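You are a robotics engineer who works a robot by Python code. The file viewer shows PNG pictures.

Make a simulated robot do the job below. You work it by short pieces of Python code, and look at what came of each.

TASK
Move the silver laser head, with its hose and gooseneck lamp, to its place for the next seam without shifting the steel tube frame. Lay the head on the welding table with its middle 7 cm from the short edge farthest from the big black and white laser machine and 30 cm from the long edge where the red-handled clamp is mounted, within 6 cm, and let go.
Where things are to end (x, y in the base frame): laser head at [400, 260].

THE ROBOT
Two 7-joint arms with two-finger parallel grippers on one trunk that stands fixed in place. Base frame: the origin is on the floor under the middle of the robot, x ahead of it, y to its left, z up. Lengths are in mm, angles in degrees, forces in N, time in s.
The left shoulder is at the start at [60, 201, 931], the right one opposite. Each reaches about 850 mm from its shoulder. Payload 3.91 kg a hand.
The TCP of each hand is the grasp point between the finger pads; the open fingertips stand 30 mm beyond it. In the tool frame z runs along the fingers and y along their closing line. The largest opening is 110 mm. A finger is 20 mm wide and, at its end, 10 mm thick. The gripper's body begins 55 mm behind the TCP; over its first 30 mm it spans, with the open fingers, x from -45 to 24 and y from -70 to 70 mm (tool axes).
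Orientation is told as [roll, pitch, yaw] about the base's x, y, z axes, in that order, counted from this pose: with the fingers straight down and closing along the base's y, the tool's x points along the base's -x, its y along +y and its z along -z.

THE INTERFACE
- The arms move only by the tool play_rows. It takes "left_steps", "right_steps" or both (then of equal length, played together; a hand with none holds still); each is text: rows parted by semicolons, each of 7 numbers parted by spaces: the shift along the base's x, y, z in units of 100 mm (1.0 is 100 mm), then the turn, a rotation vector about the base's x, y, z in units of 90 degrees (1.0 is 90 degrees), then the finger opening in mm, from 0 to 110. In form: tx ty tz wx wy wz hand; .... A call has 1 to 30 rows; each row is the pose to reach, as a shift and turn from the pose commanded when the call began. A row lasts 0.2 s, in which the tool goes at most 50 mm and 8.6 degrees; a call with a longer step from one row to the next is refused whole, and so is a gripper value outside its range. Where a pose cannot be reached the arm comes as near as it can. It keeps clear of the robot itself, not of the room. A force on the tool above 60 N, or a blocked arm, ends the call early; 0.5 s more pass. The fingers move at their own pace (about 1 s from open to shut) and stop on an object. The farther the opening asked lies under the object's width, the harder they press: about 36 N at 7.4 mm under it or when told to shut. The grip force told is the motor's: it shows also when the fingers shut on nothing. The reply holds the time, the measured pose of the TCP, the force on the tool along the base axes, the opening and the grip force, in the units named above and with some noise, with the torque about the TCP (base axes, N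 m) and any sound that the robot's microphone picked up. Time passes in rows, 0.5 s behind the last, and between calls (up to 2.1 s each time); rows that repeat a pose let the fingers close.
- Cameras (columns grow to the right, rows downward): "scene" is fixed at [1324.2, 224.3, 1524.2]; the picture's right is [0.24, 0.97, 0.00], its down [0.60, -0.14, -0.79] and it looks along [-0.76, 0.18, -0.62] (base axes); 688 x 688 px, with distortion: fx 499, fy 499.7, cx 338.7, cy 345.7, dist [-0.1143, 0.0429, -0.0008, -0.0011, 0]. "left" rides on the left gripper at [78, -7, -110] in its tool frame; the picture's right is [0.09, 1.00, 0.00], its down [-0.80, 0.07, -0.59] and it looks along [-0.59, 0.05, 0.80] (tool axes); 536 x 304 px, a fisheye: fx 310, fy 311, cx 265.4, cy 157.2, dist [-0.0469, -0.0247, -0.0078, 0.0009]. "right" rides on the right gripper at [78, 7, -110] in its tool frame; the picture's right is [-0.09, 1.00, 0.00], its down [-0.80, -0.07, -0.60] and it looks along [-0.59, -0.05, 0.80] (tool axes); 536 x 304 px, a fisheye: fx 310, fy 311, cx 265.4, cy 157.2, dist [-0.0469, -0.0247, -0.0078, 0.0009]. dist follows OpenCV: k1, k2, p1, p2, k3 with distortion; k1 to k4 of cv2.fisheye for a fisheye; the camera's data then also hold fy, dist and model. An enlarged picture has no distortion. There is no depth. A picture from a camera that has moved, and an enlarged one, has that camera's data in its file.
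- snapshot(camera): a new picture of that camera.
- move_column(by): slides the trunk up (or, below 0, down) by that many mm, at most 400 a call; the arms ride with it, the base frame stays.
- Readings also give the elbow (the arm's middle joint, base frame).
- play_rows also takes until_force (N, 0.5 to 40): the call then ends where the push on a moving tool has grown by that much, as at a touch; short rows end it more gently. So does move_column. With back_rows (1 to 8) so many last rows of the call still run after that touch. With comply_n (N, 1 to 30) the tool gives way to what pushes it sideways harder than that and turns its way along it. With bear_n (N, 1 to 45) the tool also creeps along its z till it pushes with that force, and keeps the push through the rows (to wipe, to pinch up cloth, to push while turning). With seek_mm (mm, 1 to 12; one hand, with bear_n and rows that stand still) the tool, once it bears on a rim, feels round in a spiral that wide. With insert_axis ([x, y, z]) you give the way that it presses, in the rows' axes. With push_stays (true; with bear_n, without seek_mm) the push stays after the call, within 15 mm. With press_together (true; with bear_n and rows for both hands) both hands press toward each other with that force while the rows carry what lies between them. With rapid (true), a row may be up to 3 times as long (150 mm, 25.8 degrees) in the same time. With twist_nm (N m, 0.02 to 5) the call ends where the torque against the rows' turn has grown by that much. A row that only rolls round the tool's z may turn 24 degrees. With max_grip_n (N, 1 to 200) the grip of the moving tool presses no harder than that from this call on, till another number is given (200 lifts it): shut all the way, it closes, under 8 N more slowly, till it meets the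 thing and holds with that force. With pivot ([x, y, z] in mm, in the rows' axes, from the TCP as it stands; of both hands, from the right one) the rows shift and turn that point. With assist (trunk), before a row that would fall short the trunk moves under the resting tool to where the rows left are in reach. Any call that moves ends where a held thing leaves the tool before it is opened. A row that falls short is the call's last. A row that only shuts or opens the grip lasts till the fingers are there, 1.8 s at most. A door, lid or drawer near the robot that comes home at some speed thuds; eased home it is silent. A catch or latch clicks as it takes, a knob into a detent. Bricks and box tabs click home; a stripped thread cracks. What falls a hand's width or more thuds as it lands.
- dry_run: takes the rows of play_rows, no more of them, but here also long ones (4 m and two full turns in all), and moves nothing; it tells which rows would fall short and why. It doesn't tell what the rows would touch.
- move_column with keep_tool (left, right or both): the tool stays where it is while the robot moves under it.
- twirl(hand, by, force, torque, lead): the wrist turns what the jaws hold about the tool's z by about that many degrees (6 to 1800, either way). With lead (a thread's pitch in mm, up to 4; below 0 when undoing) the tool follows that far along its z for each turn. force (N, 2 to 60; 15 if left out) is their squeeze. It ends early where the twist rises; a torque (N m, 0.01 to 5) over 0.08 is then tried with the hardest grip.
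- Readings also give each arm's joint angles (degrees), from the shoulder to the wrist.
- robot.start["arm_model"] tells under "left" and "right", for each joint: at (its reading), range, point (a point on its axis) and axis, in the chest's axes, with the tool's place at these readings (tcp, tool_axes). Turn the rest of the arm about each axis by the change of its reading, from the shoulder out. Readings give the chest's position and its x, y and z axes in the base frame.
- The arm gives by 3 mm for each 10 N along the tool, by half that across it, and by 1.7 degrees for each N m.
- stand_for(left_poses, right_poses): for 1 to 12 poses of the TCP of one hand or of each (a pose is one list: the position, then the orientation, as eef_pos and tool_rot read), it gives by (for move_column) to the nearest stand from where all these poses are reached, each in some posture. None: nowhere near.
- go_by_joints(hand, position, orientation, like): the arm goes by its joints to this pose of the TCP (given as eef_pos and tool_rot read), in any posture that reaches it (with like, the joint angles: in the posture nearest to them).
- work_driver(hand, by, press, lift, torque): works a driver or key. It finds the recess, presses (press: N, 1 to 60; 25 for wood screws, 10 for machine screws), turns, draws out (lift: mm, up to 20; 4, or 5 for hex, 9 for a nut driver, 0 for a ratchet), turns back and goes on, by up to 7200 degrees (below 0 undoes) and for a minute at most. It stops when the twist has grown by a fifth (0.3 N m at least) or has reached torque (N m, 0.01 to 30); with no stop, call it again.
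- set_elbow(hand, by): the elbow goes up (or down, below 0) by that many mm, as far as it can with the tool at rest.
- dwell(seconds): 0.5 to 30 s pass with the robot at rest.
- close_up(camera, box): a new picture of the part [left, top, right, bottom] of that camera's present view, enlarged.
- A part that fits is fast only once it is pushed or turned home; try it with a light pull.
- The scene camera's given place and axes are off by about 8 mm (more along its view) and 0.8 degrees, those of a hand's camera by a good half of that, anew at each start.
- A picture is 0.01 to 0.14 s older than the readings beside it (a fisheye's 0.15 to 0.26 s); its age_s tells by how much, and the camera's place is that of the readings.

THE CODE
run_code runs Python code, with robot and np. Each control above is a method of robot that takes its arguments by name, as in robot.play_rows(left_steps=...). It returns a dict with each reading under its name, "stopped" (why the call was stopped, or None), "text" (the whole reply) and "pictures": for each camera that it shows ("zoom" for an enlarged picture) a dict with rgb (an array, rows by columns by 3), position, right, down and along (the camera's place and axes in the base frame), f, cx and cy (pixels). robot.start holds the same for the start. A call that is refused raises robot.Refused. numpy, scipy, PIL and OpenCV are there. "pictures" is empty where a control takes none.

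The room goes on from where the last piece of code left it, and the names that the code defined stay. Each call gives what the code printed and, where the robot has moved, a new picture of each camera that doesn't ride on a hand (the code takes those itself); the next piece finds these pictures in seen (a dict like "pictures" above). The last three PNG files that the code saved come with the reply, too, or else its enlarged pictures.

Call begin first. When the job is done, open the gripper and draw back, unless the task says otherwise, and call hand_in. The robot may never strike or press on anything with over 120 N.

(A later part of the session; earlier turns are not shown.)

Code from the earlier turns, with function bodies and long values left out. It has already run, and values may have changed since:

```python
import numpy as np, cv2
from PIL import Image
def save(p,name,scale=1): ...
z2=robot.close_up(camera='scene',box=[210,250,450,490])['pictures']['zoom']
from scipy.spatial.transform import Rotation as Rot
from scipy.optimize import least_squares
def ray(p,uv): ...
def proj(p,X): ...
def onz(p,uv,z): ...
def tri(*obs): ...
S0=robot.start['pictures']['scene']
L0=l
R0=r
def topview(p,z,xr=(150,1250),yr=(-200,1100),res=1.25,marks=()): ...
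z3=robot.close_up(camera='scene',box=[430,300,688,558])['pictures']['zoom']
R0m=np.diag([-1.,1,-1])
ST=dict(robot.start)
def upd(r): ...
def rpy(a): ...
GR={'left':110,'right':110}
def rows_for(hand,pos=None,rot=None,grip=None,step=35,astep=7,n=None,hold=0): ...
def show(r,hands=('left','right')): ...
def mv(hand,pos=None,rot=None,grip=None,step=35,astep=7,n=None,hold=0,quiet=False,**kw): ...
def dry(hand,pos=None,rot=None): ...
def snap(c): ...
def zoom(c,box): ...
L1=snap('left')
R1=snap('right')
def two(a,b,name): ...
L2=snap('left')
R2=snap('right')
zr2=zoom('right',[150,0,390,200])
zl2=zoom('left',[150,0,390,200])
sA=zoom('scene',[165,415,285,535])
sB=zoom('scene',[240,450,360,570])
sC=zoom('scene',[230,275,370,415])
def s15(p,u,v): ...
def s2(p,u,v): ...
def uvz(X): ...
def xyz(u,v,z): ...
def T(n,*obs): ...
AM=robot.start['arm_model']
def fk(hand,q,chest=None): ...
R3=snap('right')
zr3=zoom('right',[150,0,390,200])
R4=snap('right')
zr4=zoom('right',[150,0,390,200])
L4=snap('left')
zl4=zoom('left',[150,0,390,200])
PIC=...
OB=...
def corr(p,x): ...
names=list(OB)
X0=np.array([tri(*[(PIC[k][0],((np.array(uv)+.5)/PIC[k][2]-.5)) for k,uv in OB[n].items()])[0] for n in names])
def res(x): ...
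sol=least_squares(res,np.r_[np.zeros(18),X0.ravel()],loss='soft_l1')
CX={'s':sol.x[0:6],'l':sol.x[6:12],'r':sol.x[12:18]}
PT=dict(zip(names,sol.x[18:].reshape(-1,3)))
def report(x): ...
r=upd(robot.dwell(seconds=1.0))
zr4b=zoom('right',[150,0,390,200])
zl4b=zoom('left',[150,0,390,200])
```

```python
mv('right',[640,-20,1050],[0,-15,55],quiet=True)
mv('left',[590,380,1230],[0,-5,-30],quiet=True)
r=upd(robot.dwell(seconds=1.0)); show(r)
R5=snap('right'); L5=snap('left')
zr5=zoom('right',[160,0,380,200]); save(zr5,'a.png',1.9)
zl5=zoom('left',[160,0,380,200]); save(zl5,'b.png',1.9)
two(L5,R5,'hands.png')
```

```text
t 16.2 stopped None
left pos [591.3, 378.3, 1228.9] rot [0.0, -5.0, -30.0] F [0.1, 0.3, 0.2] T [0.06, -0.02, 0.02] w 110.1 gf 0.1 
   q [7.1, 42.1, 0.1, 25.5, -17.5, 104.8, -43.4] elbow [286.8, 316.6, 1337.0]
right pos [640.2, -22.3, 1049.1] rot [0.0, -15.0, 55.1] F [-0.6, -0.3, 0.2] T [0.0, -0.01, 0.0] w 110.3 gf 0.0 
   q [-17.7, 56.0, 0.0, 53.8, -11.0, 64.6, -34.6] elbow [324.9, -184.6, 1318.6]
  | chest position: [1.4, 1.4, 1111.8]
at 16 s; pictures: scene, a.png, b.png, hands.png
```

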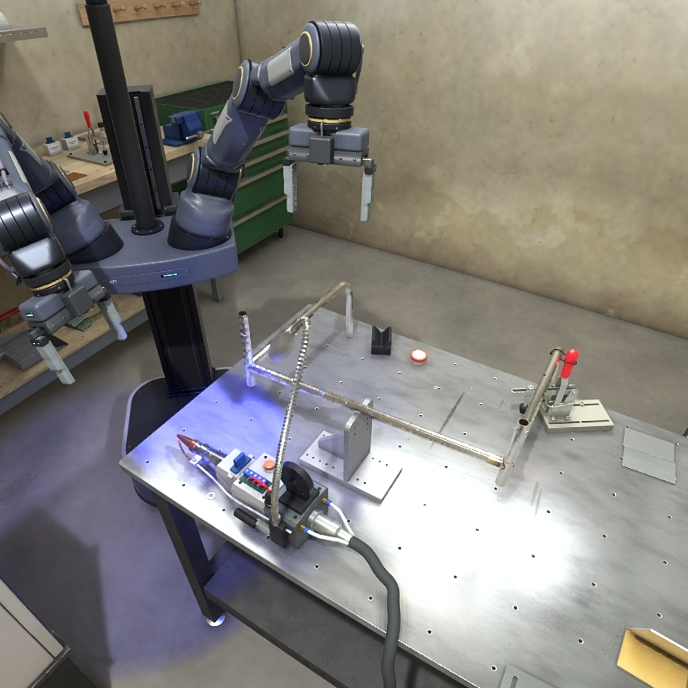

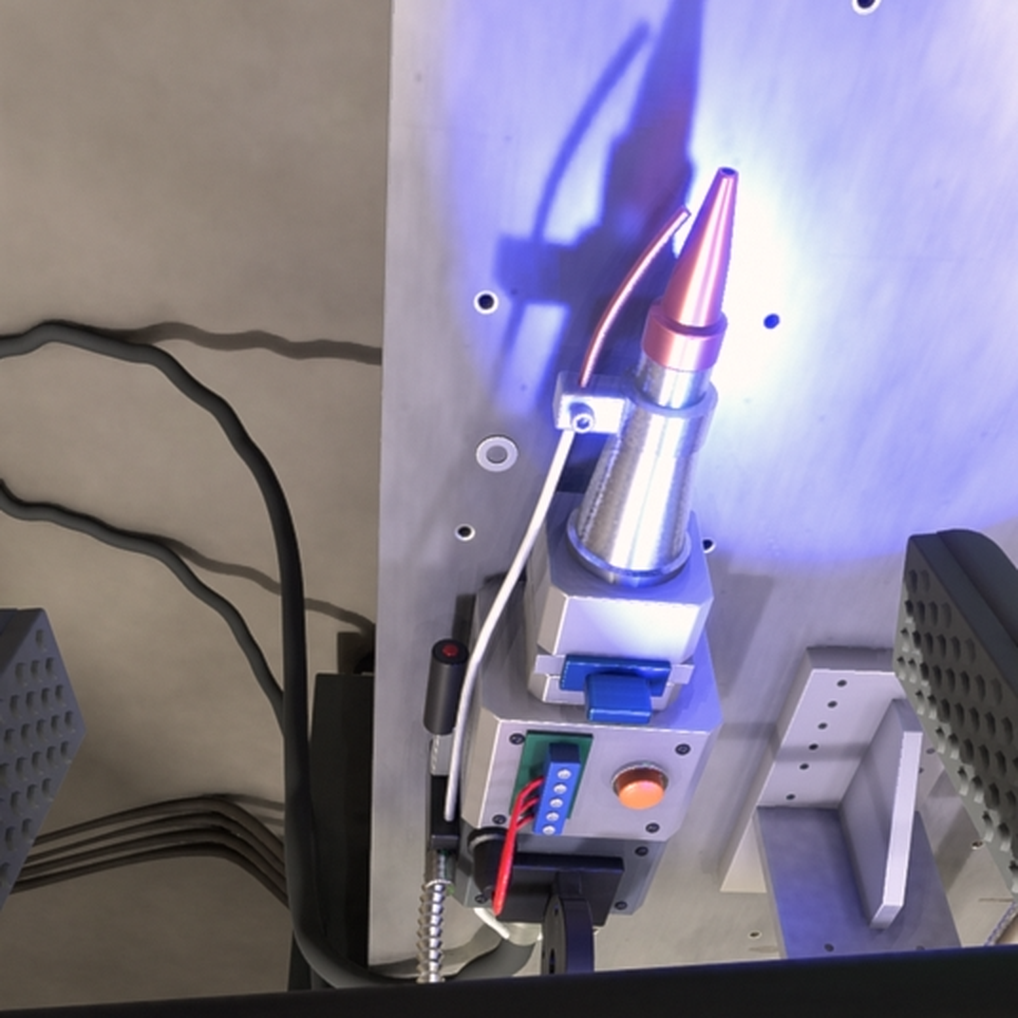

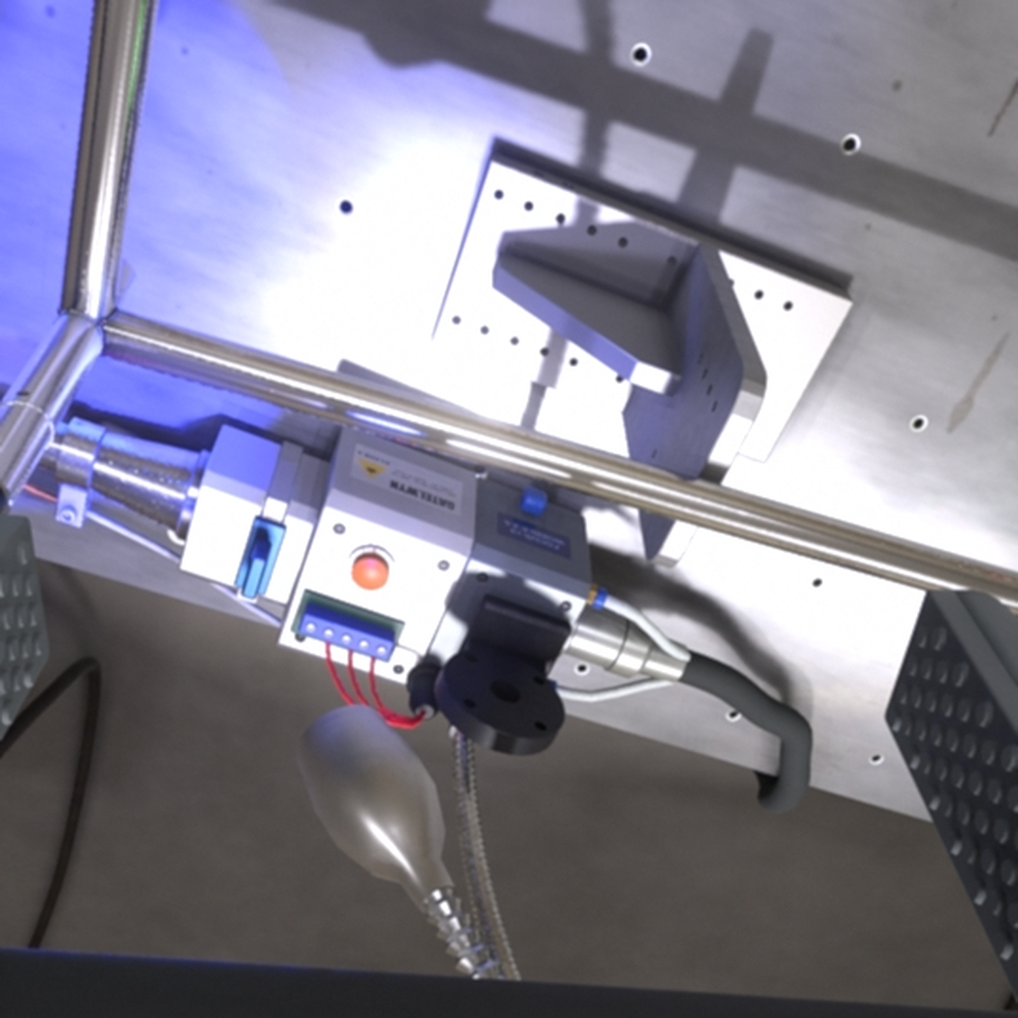

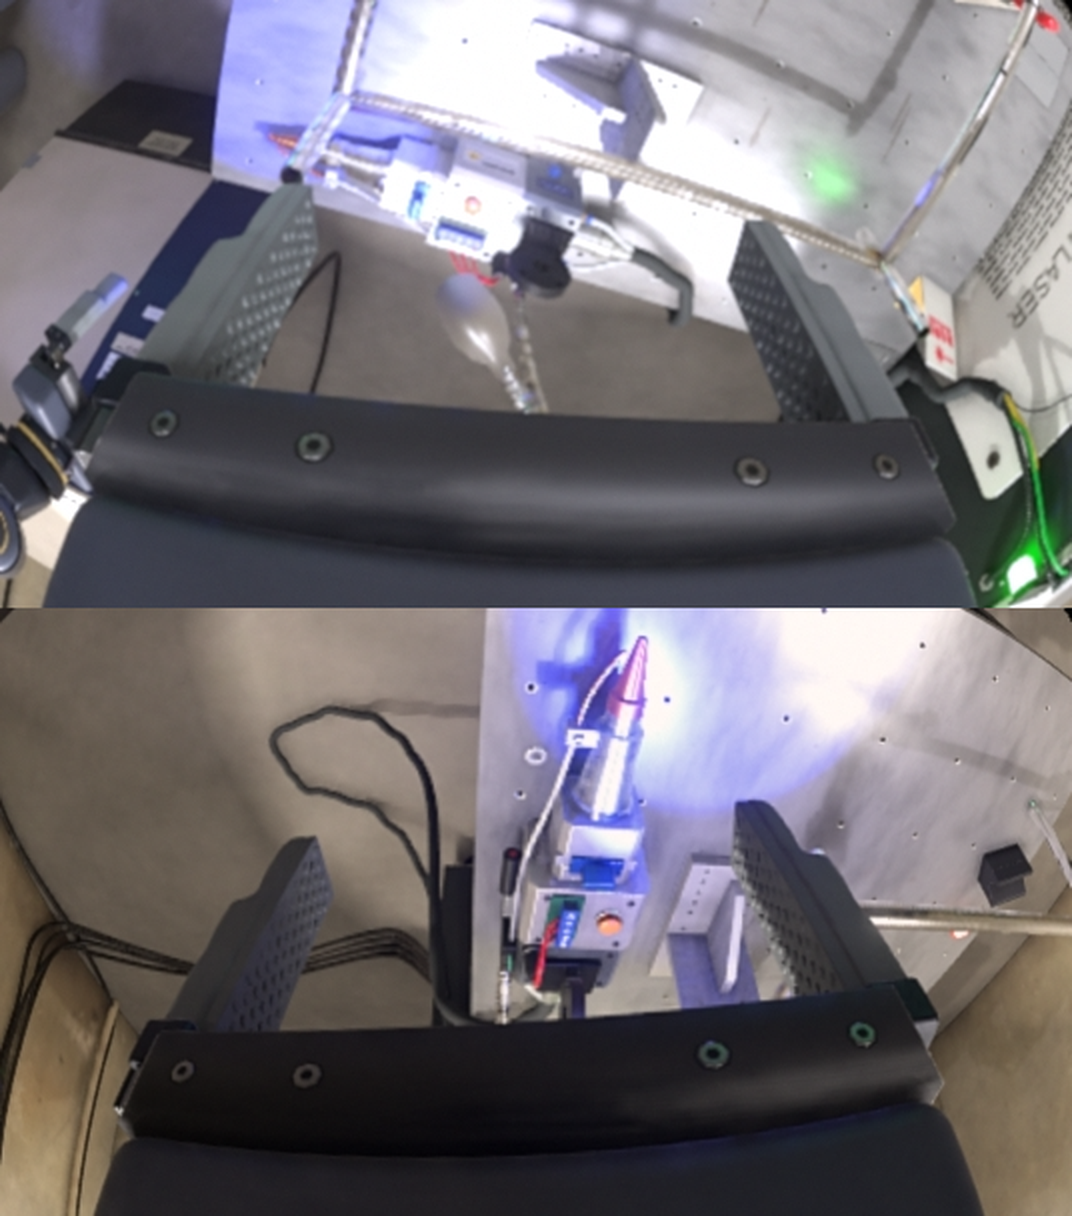

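```python
PIC=dict(sA=(sA,'s',1.5),sB=(sB,'s',1.5),sC=(sC,'s',1.5),z3=(z3,'s',1),z2=(z2,'s',1),zr2=(zr2,'r',1.5),zr4=(zr4b,'r',1.5),zl4=(zl4b,'l',1.5),zr5=(zr5,'r',1.9),zl5=(zl5,'l',1.9),
 L0=(L0,'l',2),L5=(L5,'l',2),R0=(R0,'r',2),R2=(R2,'r',2),R5=(R5,'r',2))
OB={
'button':dict(sA=(897,410),zr2=(497,540),zr4=(387,62),zl4=(255,182),sB=(266,116),zr5=(641,790),zl5=(370,573)),
'f+':dict(sA=(866,352),sB=(235,60),zr2=(514,512),zr4=(420,34),zr5=(683,749),zl5=(339,529)),
'f-':dict(sA=(652,568),sB=(21,275),zr2=(424,518),zr5=(516,739),zl5=(301,637)),
'm+':dict(zr2=(511,562),zr4=(388,87),zl4=(310,172),zr5=(652,828),zl5=(443,565)),
'm-':dict(sA=(848,691),sB=(218,399),zl4=(291,244),zr5=(499,820),zl5=(398,669),zr4=(283,75)),
'r+':dict(sB=(682,322),zr2=(506,614),zr5=(621,905),zl5=(566,606)),
'r-':dict(sB=(479,567),zr2=(427,618),zr5=(485,898)),
'posttop':dict(sC=(94,283),L5=(291,175),R0=(1037,489)),
'neck':dict(sC=(462,420),zr4=(499,512),zl4=(267,530),zl5=(440,893)),
'disc+':dict(zl5=(505,690),zl4=(362,278)),
'disc-':dict(sB=(466,263),zr4=(316,186)),
'washer':dict(sA=(402,686),zr2=(395,370),zr5=(497,453)),
'h150_30':dict(sA=(172,596),zr2=(374,293),zr5=(486,301),R0=(682,340)),
'h250_30':dict(sA=(510,804),zr2=(387,414),zr5=(465,532)),
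'h150_130':dict(sA=(484,296),zr2=(523,278),zr5=(771,321)),
'h50_130':dict(sA=(180,132),zr2=(528,118),R0=(690,192),L0=(143,227),L5=(259,82)),
'h50_30':dict(zr2=(357,136),R0=(601,277)),
'h150_230':dict(sA=(750,38),zr2=(674,264),R0=(853,188),R5=(786,110)),
'h50_230':dict(zr2=(702,99),R0=(783,103),L0=(191,155)),
'h250_230':dict(sC=(640,984),zr2=(653,391),zl5=(346,207)),
'nozzle':dict(sA=(126,176),zr2=(470,212),zr5=(727,172)),
'jar':dict(z2=(596,299),L0=(786,167),R2=(940,246)),
'screwA':dict(sA=(265,371),zr2=(425,343),zr5=(582,421),zl5=(68,516)),
'term1':dict(sA=(712,466),zr5=(565,774),zl5=(311,627)),
'term5':dict(sA=(849,548),zr5=(549,830),zl5=(382,650)),
'sthole':dict(sB=(582,39),zr5=(842,683),zl5=(456,320)),
}
names=list(OB)
X0=np.array([tri(*[(PIC[k][0],((np.array(uv)+.5)/PIC[k][2]-.5)) for k,uv in OB[n].items()])[0] for n in names])
sol=least_squares(res,np.r_[np.zeros(18),X0.ravel()],loss='soft_l1')
CX={'s':sol.x[0:6],'l':sol.x[6:12],'r':sol.x[12:18]}
print({k:np.round(v,2).tolist() for k,v in CX.items()}, np.sqrt(np.mean(sol.fun**2)))
report(sol.x)
PT=dict(zip(names,sol.x[18:].reshape(-1,3)))
for n in names: print('%-10s'%n,PT[n],uvz(PT[n]))
```

```text
{'s': [-0.12, -0.26, -0.27, -0.94, -0.73, 6.43], 'l': [0.0, -0.07, 0.07, 0.73, 3.36, 4.8], 'r': [0.3, 0.03, 0.22, 0.59, 1.96, -2.07]} 5.3649182198433065
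button  sA(-0.2,0.3) zr2(0.1,-1.0) zr4(-0.1,1.0) zl4(-0.2,0.1) sB(-0.1,1.0) zr5(0.5,0.7) zl5(-0.1,-0.8)
f+  sA(-0.0,-0.5) sB(0.0,-0.2) zr2(0.4,-0.0) zr4(-0.9,-0.5) zr5(-0.2,0.3) zl5(0.2,-0.1)
f-  sA(0.1,-0.1) sB(0.2,0.3) zr2(-0.2,-0.3) zr5(0.3,0.3) zl5(-0.3,0.3)
m+  zr2(-0.2,-0.2) zr4(0.0,-0.1) zl4(0.3,0.1) zr5(0.4,0.2) zl5(-0.2,0.1)
m-  sA(0.2,-0.3) sB(0.0,-0.2) zl4(0.4,0.3) zr5(0.3,-0.0) zl5(-0.2,0.1) zr4(-0.5,-0.4)
r+  sB(-0.0,0.3) zr2(0.1,-0.2) zr5(-0.0,0.6) zl5(-0.3,-0.2)
r-  sB(0.2,-0.2) zr2(0.3,-0.4) zr5(-0.9,0.2)
posttop  sC(-0.8,-0.7) L5(1.5,0.4) R0(-0.1,-0.7)
neck  sC(0.1,-0.2) zr4(0.3,-3.2) zl4(0.2,0.7) zl5(-0.1,0.4)
disc+  zl5(0.1,0.1) zl4(-0.1,-0.0)
disc-  sB(-0.1,0.1) zr4(0.1,0.0)
washer  sA(0.1,-0.1) zr2(-0.1,-0.3) zr5(-0.1,0.2)
h150_30  sA(0.2,0.1) zr2(0.1,-0.2) zr5(0.3,0.2) R0(-0.0,0.0)
h250_30  sA(0.1,0.2) zr2(-0.0,0.2) zr5(0.1,-0.2)
h150_130  sA(-0.5,0.3) zr2(-0.2,0.1) zr5(0.2,0.1)
h50_130  sA(0.3,-0.4) zr2(0.1,-0.6) R0(-0.0,0.0) L0(-0.2,-0.2) L5(2.0,0.3)
h50_30  zr2(0.6,-0.3) R0(-0.4,0.3)
h150_230  sA(0.3,-0.4) zr2(-0.3,-0.5) R0(-0.7,0.3) R5(0.4,1.0)
h50_230  zr2(-0.1,0.0) R0(-0.2,0.2) L0(-0.4,0.2)
h250_230  sC(-55.7,56.9) zr2(2.1,2.3) zl5(-0.1,-0.3)
nozzle  sA(0.5,-0.3) zr2(-0.6,-0.0) zr5(-0.0,-0.1)
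jar  z2(-0.0,0.1) L0(-0.2,-0.4) R2(0.0,0.5)
screwA  sA(-0.1,0.3) zr2(0.0,0.3) zr5(0.2,0.1) zl5(-0.3,-0.2)
term1  sA(0.1,-0.1) zr5(-0.2,-0.0) zl5(-0.0,-0.1)
term5  sA(0.1,0.1) zr5(0.1,0.0) zl5(-0.1,0.0)
sthole  sB(-0.0,-0.3) zr5(-0.4,-0.0) zl5(0.1,-0.2)
button     [765.6 233.1 837.1] [302.9 104.8 837.1]
f+         [742.7 228.8 830.6] [283.6 117.8 830.6]
f-         [787.8 180.8 830.6] [282.1  51.9 830.6]
m+         [780.4 264.  830.8] [335.1 116.5 830.8]
m-         [825.4 216.  830.7] [333.6  50.7 830.7]
r+         [827.4 308.  828.2] [399.5 114.9 828.2]
r-         [871.6 260.  827.8] [397.4  49.7 827.8]
posttop    [ 598.4  224.8 1039.7] [ 177.9  216.1 1039.7]
neck       [ 740.8  292.2 1091.2] [ 326.7  164.4 1091.2]
disc+      [826.7 275.4 880. ] [376.2  92.2 880. ]
disc-      [837.5 265.4 874.1] [376.8  77.4 874.1]
washer     [744.7 120.2 750.2] [208.9  39.  750.2]
h150_30    [708.4  71.  748.8] [148.5  29.3 748.8]
h250_30    [779.  141.6 748.8] [248.4  30.1 748.8]
h150_130   [637.6 141.8 748.7] [147.7 129.4 748.7]
h50_130    [566.7  71.1 748.8] [ 47.5 128.7 748.8]
h50_30     [637.5   0.5 748.8] [ 48.5  28.7 748.8]
h150_230   [566.9 212.5 748.7] [146.8 229.4 748.7]
h50_230    [496.  142.2 748.8] [ 46.9 228.9 748.8]
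h250_230   [636.6 283.9 754. ] [246.6 231.5 754. ]
nozzle     [617.7  67.3 789.6] [ 81.2  90.2 789.6]
jar        [465.2 623.7 767. ] [362.4 594.  767. ]
screwA     [693.7 100.  800.5] [158.4  60.3 800.5]
term1      [776.8 195.3 844.9] [284.5  70.  844.9]
term5      [803.2 219.9 844.9] [320.5  69.1 844.9]
sthole     [699.7 308.6 764.4] [308.8 204.9 764.4]
at 16 s; pictures: none, as the robot has not moved
```

```python
del OB['h250_230']; names=list(OB)
X0=np.array([PT[n] for n in names])
sol=least_squares(res,np.r_[sol.x[:18],X0.ravel()],loss='soft_l1')
CX={'s':sol.x[0:6],'l':sol.x[6:12],'r':sol.x[12:18]}
PT=dict(zip(names,sol.x[18:].reshape(-1,3)))
CAM={k:corr(v[0],CX[v[1]]) for k,v in PIC.items()}
H0=np.mean([PT[k] for k in('f+','f-','m+','m-')],0); H0[2]=0
d=(PT['r+']+PT['r-'])/2-PT['nozzle']; hy=np.arctan2(d[1],d[0]); print(H0,np.degrees(hy),PT['h150_130'])
HR=Rot.from_euler('z',hy)
def hab(X): return HR.inv().apply(np.array(X)-H0)
def hxyz(a,b,z): return HR.apply([a,b,z])+H0
def TT(n,**ob):
    X,e=tri(*[(CAM[k],(np.array(uv)+.5)/PIC[k][2]-.5) for k,uv in ob.items()]); print('%-16s'%n,'abz',hab(X),'uvz',uvz(X),e); return X
def PL(n,k,uv,axis,val):
    o,dd=ray(CAM[k],(np.array(uv)+.5)/PIC[k][2]-.5); o=hab(o); dd=HR.inv().apply(dd); X=o+dd*(val-o[axis])/dd[axis]; print('%-16s'%n,'abz',X); return X
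for n in ['button','f+','f-','m+','m-','r+','r-','neck','disc-','nozzle','screwA','term1','washer','posttop','sthole']: print(n,hab(PT[n]))
TT('silv top f-',sA=(596,573),zr5=(497,720))
TT('silv top f+',sA=(860,311),zr5=(708,731),zl5=(325,503))
TT('silv cham f-',sA=(574,622),zr5=(479,708))
TT('silv cham f+',zr5=(722,719),zl5=(329,490))
TT('blk top f-',sA=(459,427),zr5=(566,596),zl5=(181,566))
TT('blk top f+',sA=(617,281),zr5=(699,603),zl5=(201,487))
TT('blue tab -',sA=(604,372),zr5=(587,708))
TT('blue tab +',sA=(677,313),zr5=(651,711))
TT('pointer tip',sA=(617,812),zr5=(450,652))
TT('tube entry',sA=(900,884),zr5=(451,816))
TT('wire top',sA=(815,558),zl4=(270,290),zr4=(293,115))
TT('lamp mouth',zr4=(520,407),zl4=(203,410))
TT('goose top',zr4=(450,575),zl4=(347,640))
PL('disc top','zl4',(362,327),1,0)
PL('disc front','zl4',(313,285),1,0)
PL('disc rear','zl4',(409,285),1,0)
PL('rear bot -','sB',(497,847),2,749)
PL('block bot','sB',(388,840),1,-66)
PL('silv bot f+','zl4',(226,33),2,749)
PL('blk bot f+','zl4',(127,44),1,31)
PL('tube a','sA',(577,692),1,-48)
PL('tube a','sA',(850,868),1,-52)
for uv in [(232,150),(233,200),(245,260),(270,340),(305,430),(350,500),(400,555)]: PL('goose','zr4',uv,0,70)
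for uv in [(345,330),(350,420),(356,500),(361,580)]: PL('goose','zl4',uv,1,-40)
```

```text
[784.3 222.6   0. ] 43.07255244560255 [637.7 141.9 748.4]
button [ -6.2  20.5 836.8]
f+ [-25.9  33.  830.3]
f- [-25.7 -33.  830.2]
m+ [ 25.7  32.9 830.5]
m- [ 25.8 -33.  830.4]
r+ [ 90.3  32.9 827.9]
r- [ 89.8 -32.3 827.4]
neck [  16.    80.7 1091.2]
disc- [ 68.5  -5.1 873.8]
nozzle [-227.8    0.3  789.4]
screwA [-149.8  -27.8  800.2]
term1 [-23.8 -14.8 844.6]
washer [-98.7 -47.8 749.8]
posttop [-134.2  128.8 1039.8]
sthole [ -2.7 120.8 764. ]
silv top f-      abz [-34.7 -40.9 829.4] uvz [273.2  44.2 829.4] [1.0, 1.0]
silv top f+      abz [-35.4  41.6 827.8] uvz [274.6 126.6 827.8] [0.3, 0.5, 0.5]
silv cham f-     abz [-34.3 -48.3 822.9] uvz [273.5  36.8 822.9] [0.3, 0.3]
silv cham f+     abz [-36.1  46.8 822.7] uvz [274.  131.9 822.7] [0.7, 0.7]
blk top f-       abz [-90.8 -23.5 818.3] uvz [217.6  62.9 818.3] [0.4, 0.6, 0.6]
blk top f+       abz [-91.2  23.8 818.5] uvz [218.3 110.3 818.5] [0.7, 0.6, 0.8]
blue tab -       abz [-59.  -10.8 843.2] uvz [249.7  74.9 843.2] [1.9, 1.9]
blue tab +       abz [-58.5  11.9 841.4] uvz [250.7  97.5 841.4] [0.3, 0.3]
pointer tip      abz [-21.1 -57.9 780.3] uvz [286.4  26.8 780.3] [0.4, 0.4]
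tube entry       abz [ 51.7 -50.9 809.7] uvz [359.4  32.  809.7] [0.1, 0.1]
wire top         abz [ 15.9 -32.8 864.3] uvz [324.   51.1 864.3] [4.1, 5.4, 4.5]
lamp mouth       abz [ -19.6   81.4 1035.8] uvz [ 291.4  166.1 1035.8] [0.9, 0.9]
goose top        abz [  61.1   62.7 1131.7] uvz [ 371.6  145.3 1131.7] [1.3, 1.3]
disc top         abz [ 71.8   0.  908.7]
disc front       abz [ 38.4   0.  885.6]
disc rear        abz [101.4   0.  868.7]
rear bot -       abz [ 96.8 -42.7 749. ]
block bot        abz [ 90.4 -66.  779.8]
silv bot f+      abz [-35.3  41.3 749. ]
blk bot f+       abz [-91.9  31.  768.1]
tube a           abz [-38.2 -48.  796.3]
tube a           abz [ 39.4 -52.  805.8]
goose            abz [ 70.  -57.4 854.4]
goose            abz [ 70.  -59.5 885.7]
goose            abz [ 70.  -55.2 922.9]
goose            abz [ 70.  -43.5 972.9]
goose            abz [  70.   -25.7 1030.2]
goose            abz [  70.     0.5 1076.4]
goose            abz [  70.    32.  1114.5]
goose            abz [ 68.8 -40.  884.1]
goose            abz [ 76.6 -40.  952.5]
goose            abz [  84.2  -40.  1009.4]
goose            abz [  90.7  -40.  1063.1]
at 16 s; pictures: none, as the robot has not moved
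```

```python
mv('right',[420,-300,1230],[0,-30,55],quiet=True)
mv('left',[520,330,1230],[0,0,75],quiet=True)
r=upd(robot.dwell(seconds=1.0)); show(r)
Sx=corr(snap('scene'),CX['s'])
c=proj(Sx,[520,330,1340])[0]; print(c)
zg=corr(zoom('scene',[c[0]-120,max(0,c[1]-120),c[0]+120,max(0,c[1]-120)+240]),CX['s'])
def toolpts(hand,P,pos=None,rot=None):
    pos=np.array(ST[hand+'_eef_pos'] if pos is None else pos,float); Rm=(rpy(ST[hand+'_tool_rot']) if rot is None else rot).as_matrix()@R0m
    return np.atleast_2d(P)@Rm.T+pos
im=cv2.resize(zg['rgb'].astype(np.uint8),None,fx=1.5,fy=1.5,interpolation=cv2.INTER_CUBIC)
for x in range(-60,121,20):
    for z in range(-240,41,20):
        q=proj(zg,toolpts('left',[x,0,z]))[0]*1.5
        cv2.circle(im,(int(q[0]),int(q[1])),3 if (x==0 or z==0) else 2,(255,0,0) if x%100==0 or z%100==0 else (255,255,0),-1)
Image.fromarray(im).save('a.png')
R6=snap('right'); save(R6,'b.png',2)
```

```text
t 23.9 stopped None
left pos [518.1, 328.8, 1229.3] rot [0.0, 0.1, 74.7] F [-0.2, -0.6, 0.3] T [0.03, -0.02, -0.03] w 110.1 gf 0.0 
   q [-8.6, 26.5, -17.4, 55.9, -12.1, 96.1, 66.2] elbow [209.0, 282.7, 1404.0]
right pos [420.1, -299.2, 1232.5] rot [0.2, -29.8, 54.7] F [-0.2, 0.3, 0.2] T [-0.03, -0.01, 0.02] w 110.3 gf 0.1 
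   q [11.0, -0.8, -1.8, 89.8, 8.7, 75.9, -71.6] elbow [54.0, -317.0, 1427.5]
  | chest position: [1.9, 1.3, 1110.3]
[285.5 113.4]
at 24 s; pictures: scene, a.png, b.png
```

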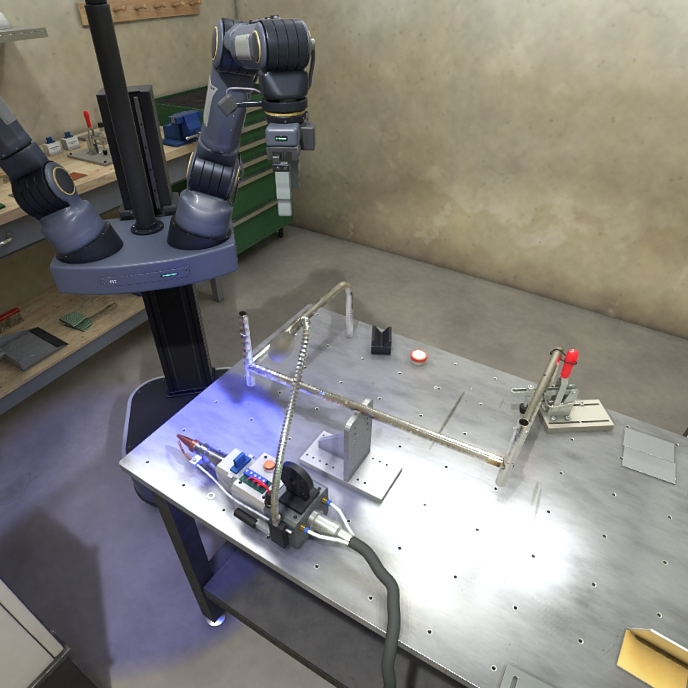

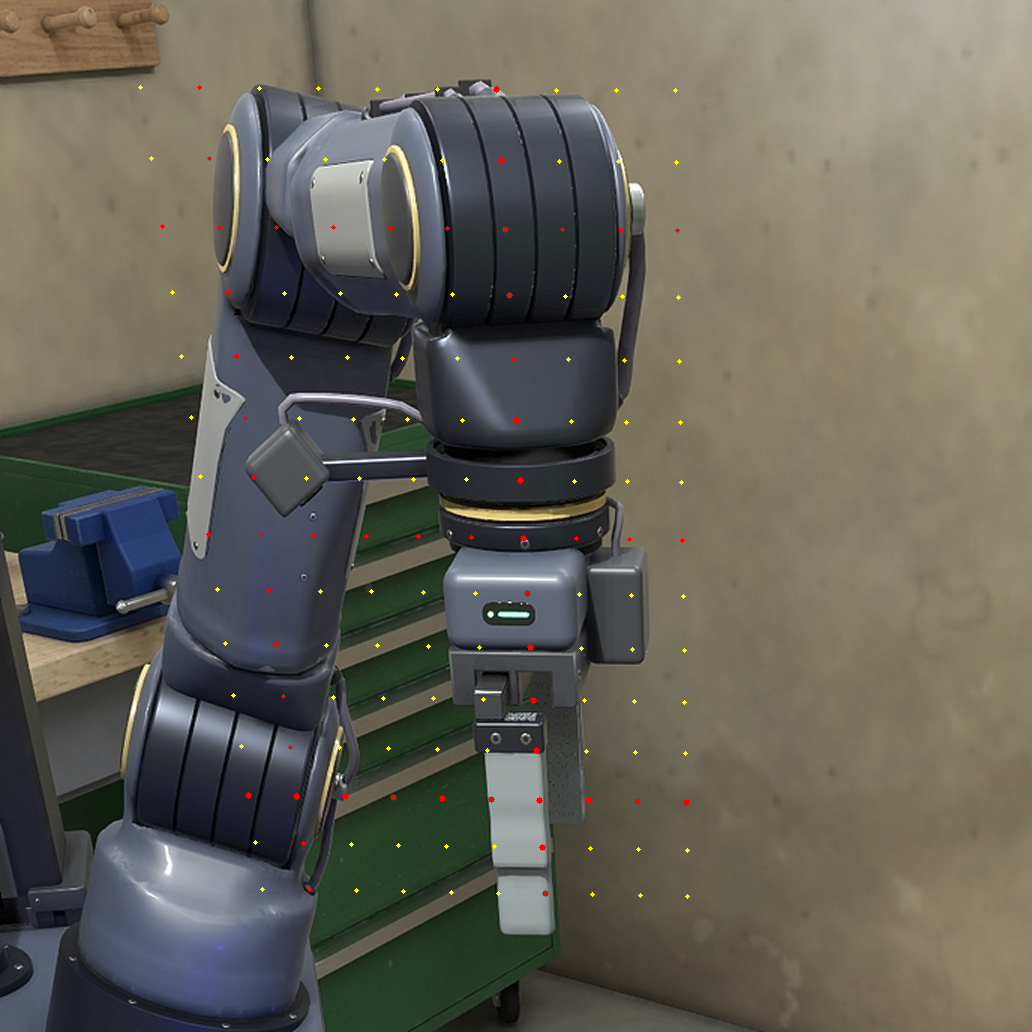

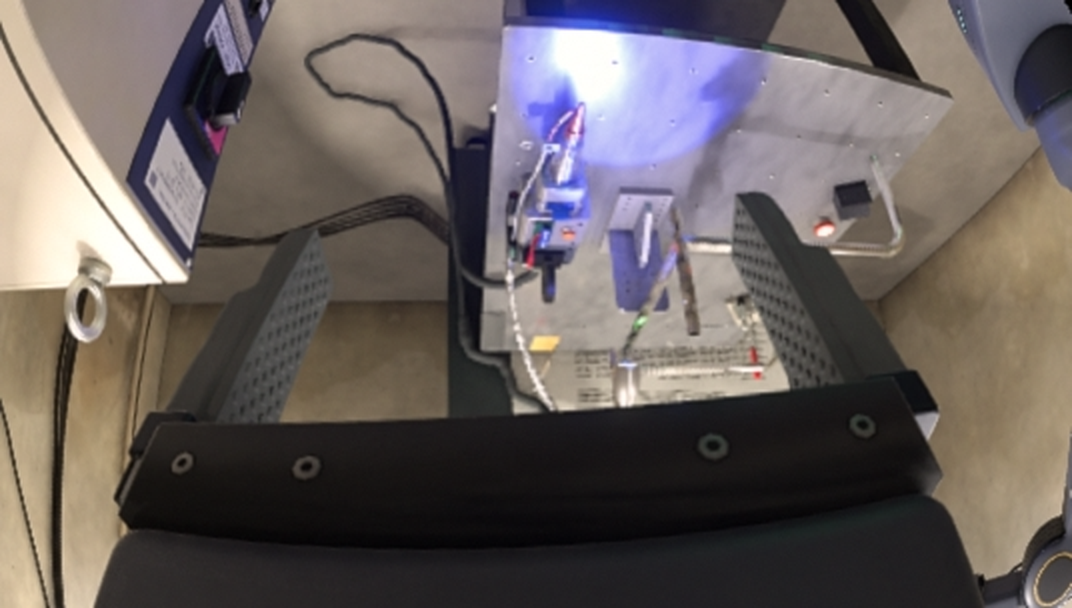

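```python
PIC['R6']=(R6,'r',2); CAM['R6']=corr(R6,CX['r'])
PIC['L4']=(L4,'l',2); CAM['L4']=corr(L4,CX['l'])
print(TT('cab blue top1',R6=(128,183),L4=(87,330)))
print(TT('cab blue top2',R6=(190,262),L4=(160,338)))
print(TT('cab switch',R6=(232,97),R2=(100,28),L4=(143,248)))
HY=np.degrees(hy)
def grot(t,yaw=None): return rpy([0,-t,HY if yaw is None else yaw])
for t in (30,35,40,45,50):
    for a in (0,15):
        G=hxyz(a,0,815); 
        W=toolpts('left',[0,0,-205],G,grot(t))[0]
        try: r=robot.stand_for(left_poses=[[*G.tolist(),0,-t,HY]]); s=r['text']
        except Exception as e: s=str(e)
        print(t,a,G,W,np.linalg.norm(W[:2]-[61,201]).round(1),s)
```

```text
cab blue top1    abz [-461.7 -360.3 1075.5] uvz [-161.6 -264.5 1075.5] [1.0, 1.0]
[ 693.1 -355.9 1075.5]
cab blue top2    abz [-334.3 -362.9 1065.3] uvz [ -34.3 -270.2 1065.3] [3.4, 3.4]
[ 787.9 -270.8 1065.3]
cab switch       abz [-388.3 -339.4  944.6] uvz [ -87.7 -245.4  944.6] [8.4, 3.4, 5.4]
[ 732.5 -290.5  944.6]
30 0 [784.3 222.6 815. ] [709.5 152.6 992.5] 650.3 by: None
30 15 [795.3 232.8 815. ] [720.4 162.8 992.5] 660.5 by: None
35 0 [784.3 222.6 815. ] [698.4 142.3 982.9] 640.1 by: None
35 15 [795.3 232.8 815. ] [709.4 152.5 982.9] 650.2 by: None
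40 0 [784.3 222.6 815. ] [688.1 132.6 972. ] 630.8 by: None
40 15 [795.3 232.8 815. ] [699.  142.8 972. ] 640.7 by: None
45 0 [784.3 222.6 815. ] [678.4 123.6 960. ] 622.3 by: None
45 15 [795.3 232.8 815. ] [689.4 133.8 960. ] 632.0 by: None
50 0 [784.3 222.6 815. ] [669.6 115.3 946.8] 614.6 by: -100.0
50 15 [795.3 232.8 815. ] [680.6 125.6 946.8] 624.2 by: None
at 24 s; pictures: scene
```

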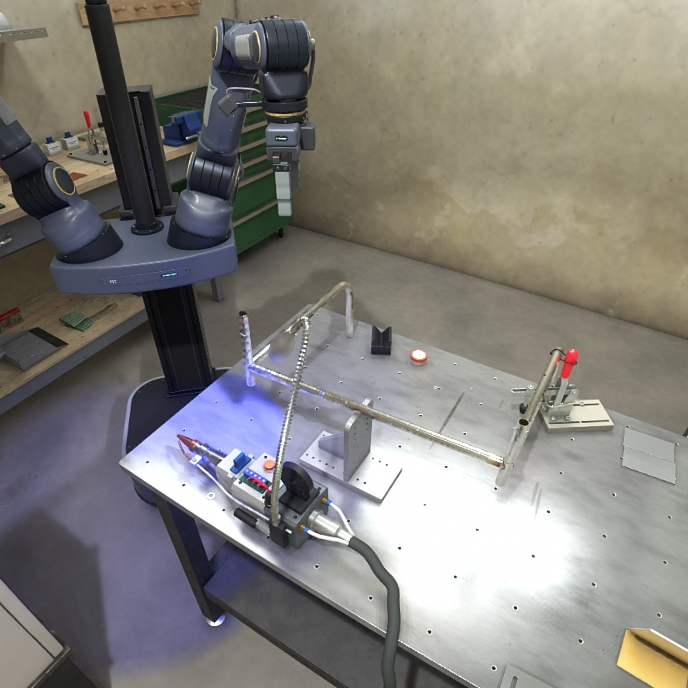

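```python
def ik(hand,pos,rot,chest,q0,wq=0.02):
    Rt=rot.as_matrix()@R0m; rg=np.array(AM[hand]['range']); q0=np.clip(q0,rg[:,0]+1.01,rg[:,1]-1.01)
    def f(q):
        p,Rq,_,_=fk(hand,q,chest)
        return np.r_[p-pos,Rot.from_matrix(Rq@Rt.T).as_rotvec(degrees=True)*5,wq*(q-q0)]
    s=least_squares(f,q0,bounds=(rg[:,0]+1,rg[:,1]-1))
    return s.x,np.linalg.norm(s.fun[:3]),np.linalg.norm(s.fun[3:6])/5
def seg(a,b,n=25): return np.linspace(np.array(a,float),np.array(b,float),n)
TT('postbot',sC=(158,808),R2=(741,187)); 
LB=TT('legB bot',sC=(879,452),R2=(974,125),R5=(1033,196)); BB=TT('legB bend',sC=(862,80),R2=(1025,210),R6=(895,247))
JN=TT('junction',sC=(145,672),zl5=(88,335)); FJ=TT('far junction',z3=(190,415),L5=(881,256))
PTOP=PT['posttop']
FRAME={'post':seg([PTOP[0],PTOP[1],872],PTOP,30),'arm':seg(JN,BB+[0,0,8],60),'leg':seg(BB,LB),'long':seg(JN,FJ,80)}
def armpts(hand,q,chest):
    p,Rt,pts,ax=fk(hand,q,chest); S,E,W=pts[1],pts[3],pts[5]
    out={'upper':(seg(S,E),48),'elbow':(seg(E-15*ax[3],E+15*ax[3],3),52),'fore':(seg(E,W,40),42),'wrist':(seg(W-20*ax[5],W+20*ax[5],5),48),'neck':(seg(W,p-95*Rt[:,2]),40)}
    out['body']=(np.array([p+Rt@[x,y,z] for x in(-20,0) for y in np.linspace(-55,55,7) for z in(-75,-40)]),28)
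    out['cam']=(np.array([p+Rt@[87,-7,-122]]),20)
    return out
def clear(A,B,rb=9):
    o={}
    for k,(P,r) in A.items():
        for m,Q in B.items():
            o[k+'-'+m]=np.min(np.linalg.norm(P[:,None]-Q[None],axis=2))-r-rb
    return sorted([(round(float(v)),k) for k,v in o.items()])[:3]
for t,a in ((40,0),(40,15),(45,10),(50,10)):
  for cz in (960,1010,1060):
    G=hxyz(a,0,815); ch=[2,1,cz]
    q,e1,e2=ik('left',G,grot(t),ch,np.array([-10,75,0,25,0,50,40.]))
    print(t,a,cz,q,round(e1,1),round(e2,1),fk('left',q,ch)[2][3],clear(armpts('left',q,ch),FRAME))
```

```text
postbot          abz [-136.9  128.5  872.5] uvz [175.3 216.1 872.5] [0.2, 0.2]
legB bot         abz [-154.4  507.8  745.8] uvz [167.2 595.7 745.8] [2.5, 1.7, 2.5]
legB bend        abz [-148.   482.4  909.7] uvz [173.  570.1 909.7] [0.6, 3.0, 2.4]
junction         abz [-133.7  126.1  922.7] uvz [178.4 213.6 922.7] [1.3, 1.3]
far junction     abz [340.6 174.4 920.5] uvz [653.8 250.1 920.5] [0.6, 0.6]
40 0 960 [-13.2  80.  -32.1  27.5 -23.7  52.9  62.3] 0.0 0.0 [ 384.5  150.2 1042. ] [(36, 'fore-post'), (52, 'body-long'), (59, 'fore-arm')]
40 0 1010 [-11.7  84.8 -33.3  26.7 -23.6  49.4  65. ] 0.0 0.0 [ 390.1  147.9 1063.2] [(37, 'fore-post'), (52, 'body-long'), (63, 'fore-arm')]
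40 0 1060 [ -9.2  90.7 -33.6  22.6 -24.2  47.7  67.3] 0.0 0.0 [ 394.2  149.4 1075.4] [(36, 'fore-post'), (52, 'body-long'), (64, 'fore-arm')]
40 15 960 [ -9.7  83.1 -29.8  18.8 -24.3  56.6  59.5] 0.0 0.0 [ 391.2  162.2 1018.8] [(25, 'fore-post'), (47, 'fore-arm'), (47, 'fore-long')]
40 15 1010 [ -8.1  87.8 -30.6  17.7 -24.6  53.4  62.1] 0.0 0.0 [ 394.9  161.5 1039.3] [(25, 'fore-post'), (51, 'fore-arm'), (51, 'fore-long')]
40 15 1060 [ -4.8  94.8 -30.   10.6 -25.9  53.1  63.5] 0.0 0.0 [ 396.2  165.4 1043.8] [(23, 'fore-post'), (52, 'fore-arm'), (52, 'fore-long')]
45 10 960 [-14.3  81.  -36.3  29.1 -25.5  48.8  66.2] 0.0 0.0 [ 384.   142.3 1038.5] [(40, 'fore-post'), (54, 'body-long'), (56, 'fore-arm')]
45 10 1010 [-12.6  86.1 -37.5  27.6 -25.5  45.9  69.3] 0.0 0.0 [ 389.6  140.4 1057.7] [(41, 'fore-post'), (54, 'body-long'), (59, 'fore-arm')]
45 10 1060 [ -9.7  92.2 -37.7  22.8 -26.5  44.8  72. ] 0.0 0.0 [ 393.4  143.5 1068.3] [(40, 'fore-post'), (54, 'body-long'), (60, 'fore-arm')]
50 10 960 [-17.4  81.7 -42.4  34.  -26.7  43.6  72.1] 0.0 0.0 [ 379.6  124.5 1041.2] [(51, 'fore-post'), (55, 'body-long'), (60, 'fore-arm')]
50 10 1010 [-15.6  87.  -43.9  32.1 -26.6  41.2  75.6] 0.0 0.0 [ 385.6  122.4 1058.5] [(52, 'fore-post'), (55, 'body-long'), (62, 'fore-arm')]
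50 10 1060 [-12.6  93.  -44.2  27.2 -27.8  40.6  78.9] 0.0 0.0 [ 390.   126.4 1069.2] [(51, 'fore-post'), (55, 'body-long'), (62, 'fore-arm')]
at 24 s; pictures: none, as the robot has not moved
```

```python
r=upd(robot.move_column(by=-70)); 
mv('left',[560,60,1160],[0,-45,HY])
TILT=45
G=hxyz(15,-2.5,819); tz=(grot(TILT).as_matrix()@R0m)[:,2]; print(G,np.round(tz,3).tolist())
def rows_path(hand,way,step=30,astep=6,grip=None):
    p0=np.array(ST[hand+'_eef_pos'],float); r0=rpy(ST[hand+'_tool_rot']); g=GR[hand] if grip is None else grip
    out=[]; pa,ra=p0,r0
    for pb,rb in way:
        pb=np.array(pb,float); dv=(rb*ra.inv()).as_rotvec(degrees=True)
        n=max(1,int(np.ceil(np.linalg.norm(pb-pa)/step)),int(np.ceil(np.linalg.norm(dv)/astep)))
        for i in range(1,n+1):
            p=pa+(pb-pa)*i/n; rr=Rot.from_rotvec(dv*i/n,degrees=True)*ra
            out.append(' '.join('%.4f'%x for x in [*((p-p0)/100),*((rr*r0.inv()).as_rotvec(degrees=True)/90),g]))
        pa,ra=pb,rb
    return '; '.join(out),len(out)
s,n=rows_path('left',[(G-220*tz,grot(45)),(G,grot(45))]); print(n)
print(robot.dry_run(left_steps=s)['text'])
```

```text
t 27.3 stopped None
left pos [558.6, 61.1, 1160.5] rot [-0.2, -45.3, 43.5] F [-0.1, 0.2, -0.5] T [0.02, -0.02, -0.01] w 110.1 gf 0.0 
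   q [-47.1, 38.3, -14.0, 71.2, -53.4, 77.9, 88.1] elbow [202.3, 150.1, 1342.1]
  | left joints allow a turn about the tool's z of: [260.0, -90.0]
  | chest position: [2.2, -1.2, 1040.2]
[797. 231. 819.] [0.517, 0.483, -0.707]
16
every row is in reach
at 27 s; pictures: scene
```

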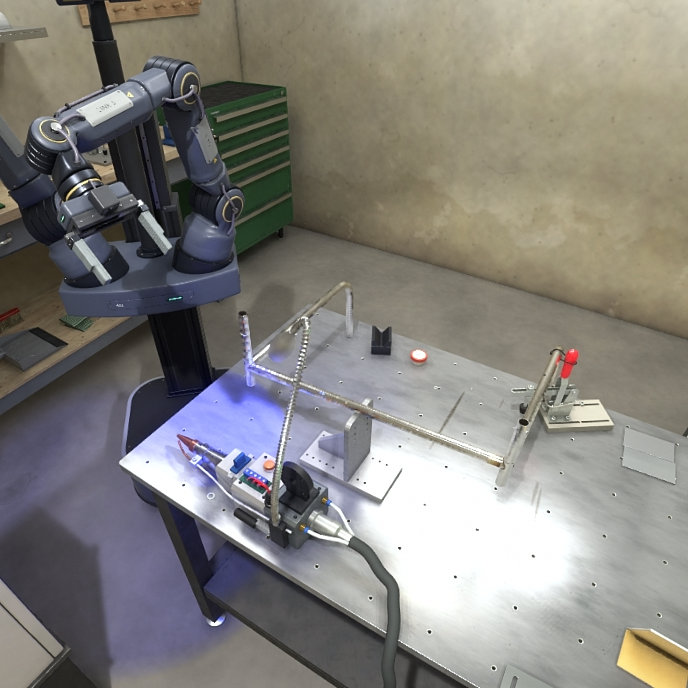

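```python
print('hose floor',[uvz(onz(CAM['R6'],(u/2,v/2),10)) for u,v in [(307,62),(355,37),(410,65),(330,95),(400,108)]])
print('hose edge',uvz(onz(corr(S0,CX['s']),(394,632),758)))
GH=np.array([15,-2.5,819.])
def headpose(u,v,phi,lift):
    Rh=Rot.from_euler('z',HY+phi,degrees=True); O=xyz(u,v,lift); return O,Rh
def tcp_for(u,v,phi,lift):
    O,Rh=headpose(u,v,phi,lift); return O+Rh.apply(GH),grot(TILT,HY+phi)
HEADP={'lamp':(seg([-20,81,1036],[16,81,1091],6),22),'goose':(np.vstack([seg([70,-57,825],[78,-52,930],6),seg([78,-52,930],[85,-20,1040],6),seg([85,-20,1040],[75,35,1120],6),seg([75,35,1120],[55,70,1130],4)]),8),
 'body':(np.array([[a,b,z] for a in(-35,30,98) for b in(-66,48) for z in(750,830)]),2),'disc':(np.array([[70,0,876]]),34),'nozzle':(seg([-228,0,790],[-90,0,790],6),20),'conn':(seg([98,0,790],[200,0,790],5),22)}
def headpts(O,Rh): return {k:(Rh.apply(P)+O,r) for k,(P,r) in HEADP.items()}
u0,v0,_=uvz(H0); print(u0,v0)
WAY=[(u0,v0,0,0),(u0-5,v0,0,30),(260,62,-10,60),(200,42,-30,70),(130,45,-60,70),(60,70,-85,70),(35,150,-88.5,70),(35,260,-88.5,70),(64,380,-88.5,60),(64,380,-88.5,0)]
q=np.array([-10,88,-35,25,-25,45,70.])
for i in range(len(WAY)-1):
    for s_ in (0.5,1):
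        w=np.array(WAY[i])*(1-s_)+np.array(WAY[i+1])*s_
        p,rr=tcp_for(*w); q,e1,e2=ik('left',p,rr,[2,0,1040],q)
        print(w,q,round(e1,1),fk('left',q,[2,0,1040])[2][3],clear(armpts('left',q,[2,0,1040]),FRAME)[:2],clear(headpts(*headpose(*w)),FRAME)[:1])
s,n=rows_path('left',[(G-220*tz,grot(45))]+[tcp_for(*w) for w in WAY],step=70,astep=15); print(n)
print(robot.dry_run(left_steps=s)['text'])
```

```text
hose floor [array([ 707.5, -486.2,   10. ]), array([ 625.9, -339. ,   10. ]), array([ 739.4, -194.9,   10. ]), array([ 848.5, -438.5,   10. ]), array([ 917.3, -233. ,   10. ])]
hose edge [605.3   2.2 758. ]
308.93890498006493 84.19672683622076
[306.4  84.2   0.   15. ] [-11.   88.2 -36.5  24.1 -26.4  46.8  69.3] 0.0 [ 392.2  143.8 1073.1] [(40, 'fore-post'), (50, 'body-long')] [(91, 'lamp-post')]
[303.9  84.2   0.   30. ] [-12.2  86.1 -36.4  26.4 -26.4  46.9  69. ] 0.0 [ 390.1  141.4 1087.1] [(42, 'fore-post'), (47, 'body-long')] [(91, 'lamp-post')]
[282.   73.1  -5.   45. ] [-16.7  81.6 -36.1  35.9 -27.4  41.2  67.8] 0.0 [ 380.8  127.3 1119.9] [(53, 'body-long'), (57, 'fore-post')] [(87, 'lamp-post')]
[260.  62. -10.  60.] [-20.2  78.  -35.3  42.6 -28.4  37.   65.9] 0.0 [ 370.8  117.4 1145.8] [(60, 'body-long'), (71, 'body-arm')] [(89, 'lamp-post')]
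[230.  52. -20.  65.] [-23.5  73.4 -33.4  52.9 -30.9  27.6  61.6] 0.0 [ 357.5  112.4 1175.7] [(65, 'body-long'), (69, 'body-arm')] [(89, 'lamp-post')]
[200  42 -30  70] [-25.1  69.4 -30.2  60.4 -33.6  20.2  56.1] 0.0 [ 346.9  115.1 1198.5] [(72, 'wrist-post'), (73, 'body-arm')] [(94, 'lamp-post')]
[165.   43.5 -45.   70. ] [-23.   63.2 -22.8  70.7 -39.4  10.   46.2] 0.0 [ 337.8  141.9 1224.6] [(60, 'wrist-post'), (71, 'body-arm')] [(95, 'lamp-post')]
[130  45 -60  70] [-15.4  58.   -9.1  77.3 -46.5   5.7  33.5] 0.0 [ 336.6  190.2 1235.3] [(53, 'wrist-post'), (75, 'fore-post')] [(96, 'nozzle-post')]
[ 95.   57.5 -72.5  70. ] [ -5.9  54.4   5.2  84.1 -52.3   5.1  21.8] 0.0 [ 333.7  241.2 1235.4] [(51, 'wrist-post'), (75, 'fore-post')] [(96, 'nozzle-post')]
[ 60  70 -85  70] [  6.3  54.4  22.7  88.9 -54.7   9.4   6.1] 0.0 [ 333.3  296.4 1215.7] [(53, 'wrist-post'), (78, 'fore-post')] [(99, 'nozzle-post')]
[ 47.5 110.  -86.8  70. ] [  8.7  49.2  21.4  98.  -55.5   4.9   5.9] 0.0 [ 313.4  312.4 1235. ] [(62, 'wrist-post'), (66, 'body-post')] [(87, 'lamp-post')]
[ 35.  150.  -88.5  70. ] [ 11.9  44.6  21.  106.2 -56.6   1.1   4.8] 0.0 [ 292.5  328.8 1250.4] [(58, 'body-post'), (59, 'body-arm')] [(71, 'lamp-post')]
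[ 35.  205.  -88.5  70. ] [ 20.1  39.3  23.3 114.8 -59.1  -1.8   3.1] 0.0 [ 261.1  359.2 1261.6] [(54, 'body-arm'), (54, 'body-long')] [(60, 'lamp-post')]
[ 35.  260.  -88.5  70. ] [ 34.4  35.6  31.6 122.1 -63.6  -1.7   0.9] 0.0 [ 222.5  399.  1261.1] [(53, 'body-arm'), (63, 'body-post')] [(80, 'lamp-post')]
[ 49.5 320.  -88.5  65. ] [ 32.1  28.1  15.2 125.7 -99.9 -15.9  32.6] 0.0 [ 194.9  382.  1292.1] [(38, 'body-arm'), (84, 'neck-arm')] [(70, 'body-post')]
[ 64.  380.  -88.5  60. ] [  38.    24.3    8.3  126.8 -110.5  -25.3   34.7] 0.0 [ 169.6  386.5 1300.9] [(22, 'body-arm'), (68, 'neck-arm')] [(59, 'body-arm')]
[ 64.  380.  -88.5  30. ] [  41.4   30.3   10.4  126.2 -102.8  -23.1   23.4] 0.0 [ 188.   406.4 1276.4] [(22, 'body-arm'), (65, 'neck-arm')] [(71, 'disc-arm')]
[ 64.  380.  -88.5   0. ] [ 43.8  36.3  11.3 124.9 -95.  -21.9  12.1] 0.0 [ 204.7  424.1 1249.2] [(31, 'body-arm'), (48, 'wrist-arm')] [(76, 'nozzle-leg')]
23
every row is in reach
at 27 s; pictures: scene
```

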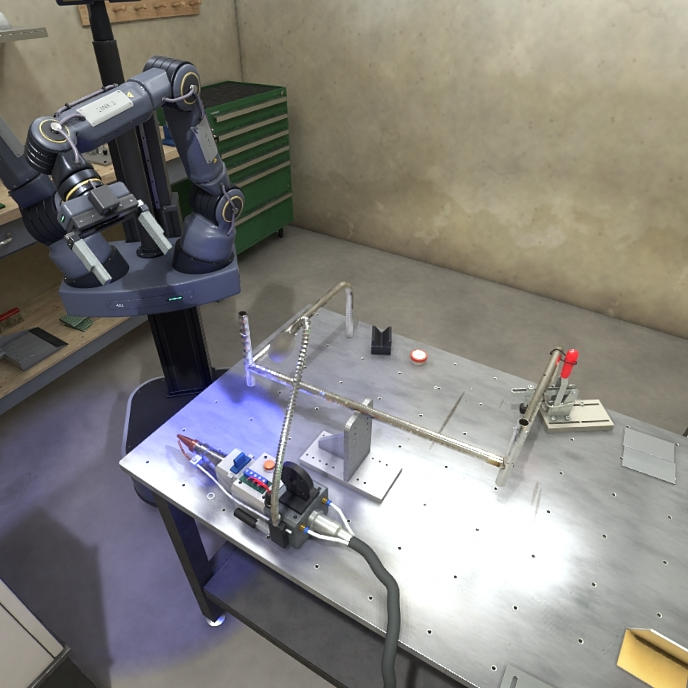

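```python
def go(hand,way,step=30,astep=6,grip=None,hold=0,quiet=False,**kw):
    s,n=rows_path(hand,way,step,astep,grip)
    if hold: s=s+('; '+s.split('; ')[-1])*hold
    if grip is not None: GR[hand]=grip
    r=upd(robot.play_rows(**{hand+'_steps':s},**kw))
    if not quiet: show(r,(hand,))
    if hand=='left': print('clear',clear(armpts('left',r['left_joint angles'],r['chest position']),FRAME))
    return r
FR0=[zoom('scene',[230,275,370,415]),zoom('scene',[470,340,620,490]),zoom('scene',[290,385,420,515])]
go('left',[(G-260*tz,grot(45)),(G-110*tz,grot(45))],step=25,hold=3)
L6=corr(snap('left'),CX['l'])
zl6=corr(zoom('left',[130,0,410,220]),CX['l'])
def overlay(p,P,name,sc=1.9,col=(0,255,0),lines=()):
    im=cv2.resize(p['rgb'].astype(np.uint8),None,fx=sc,fy=sc,interpolation=cv2.INTER_CUBIC)
    for q in (proj(p,P)+.5)*sc-.5 if len(P) else []: cv2.circle(im,(int(round(q[0])),int(round(q[1]))),3,col,-1)
    for a,b in lines:
        qq=((proj(p,seg(a,b,12))+.5)*sc-.5).round().astype(np.int32); cv2.polylines(im,[qq],False,(255,255,0),1)
    Image.fromarray(im).save(name)
KP=[PT[k] for k in('button','f+','f-','m+','m-','r+','r-','screwA','term1','term5','washer')]
fl=[(toolpts('left',[x,y,30])[0],toolpts('left',[x,y,140])[0]) for x in(-10,10) for y in(-55,55)]
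overlay(zl6,KP,'a.png',lines=fl); save(L6,'b.png',2)
```

```text
t 31.8 stopped None
left pos [741.2, 179.9, 895.2] rot [0.0, -44.8, 42.8] F [0.7, 0.4, 0.4] T [0.02, 0.01, 0.02] w 110.1 gf 0.0 
   q [-17.8, 70.2, -16.1, 51.3, -57.0, 48.7, 87.6] elbow [363.6, 148.4, 1184.5]
  | left joints allow a turn about the tool's z of: [260.0, -90.0]
  | chest position: [2.1, -1.5, 1041.2]
clear [(41, 'body-long'), (42, 'body-post'), (44, 'body-arm')]
at 32 s; pictures: scene, a.png, b.png
```

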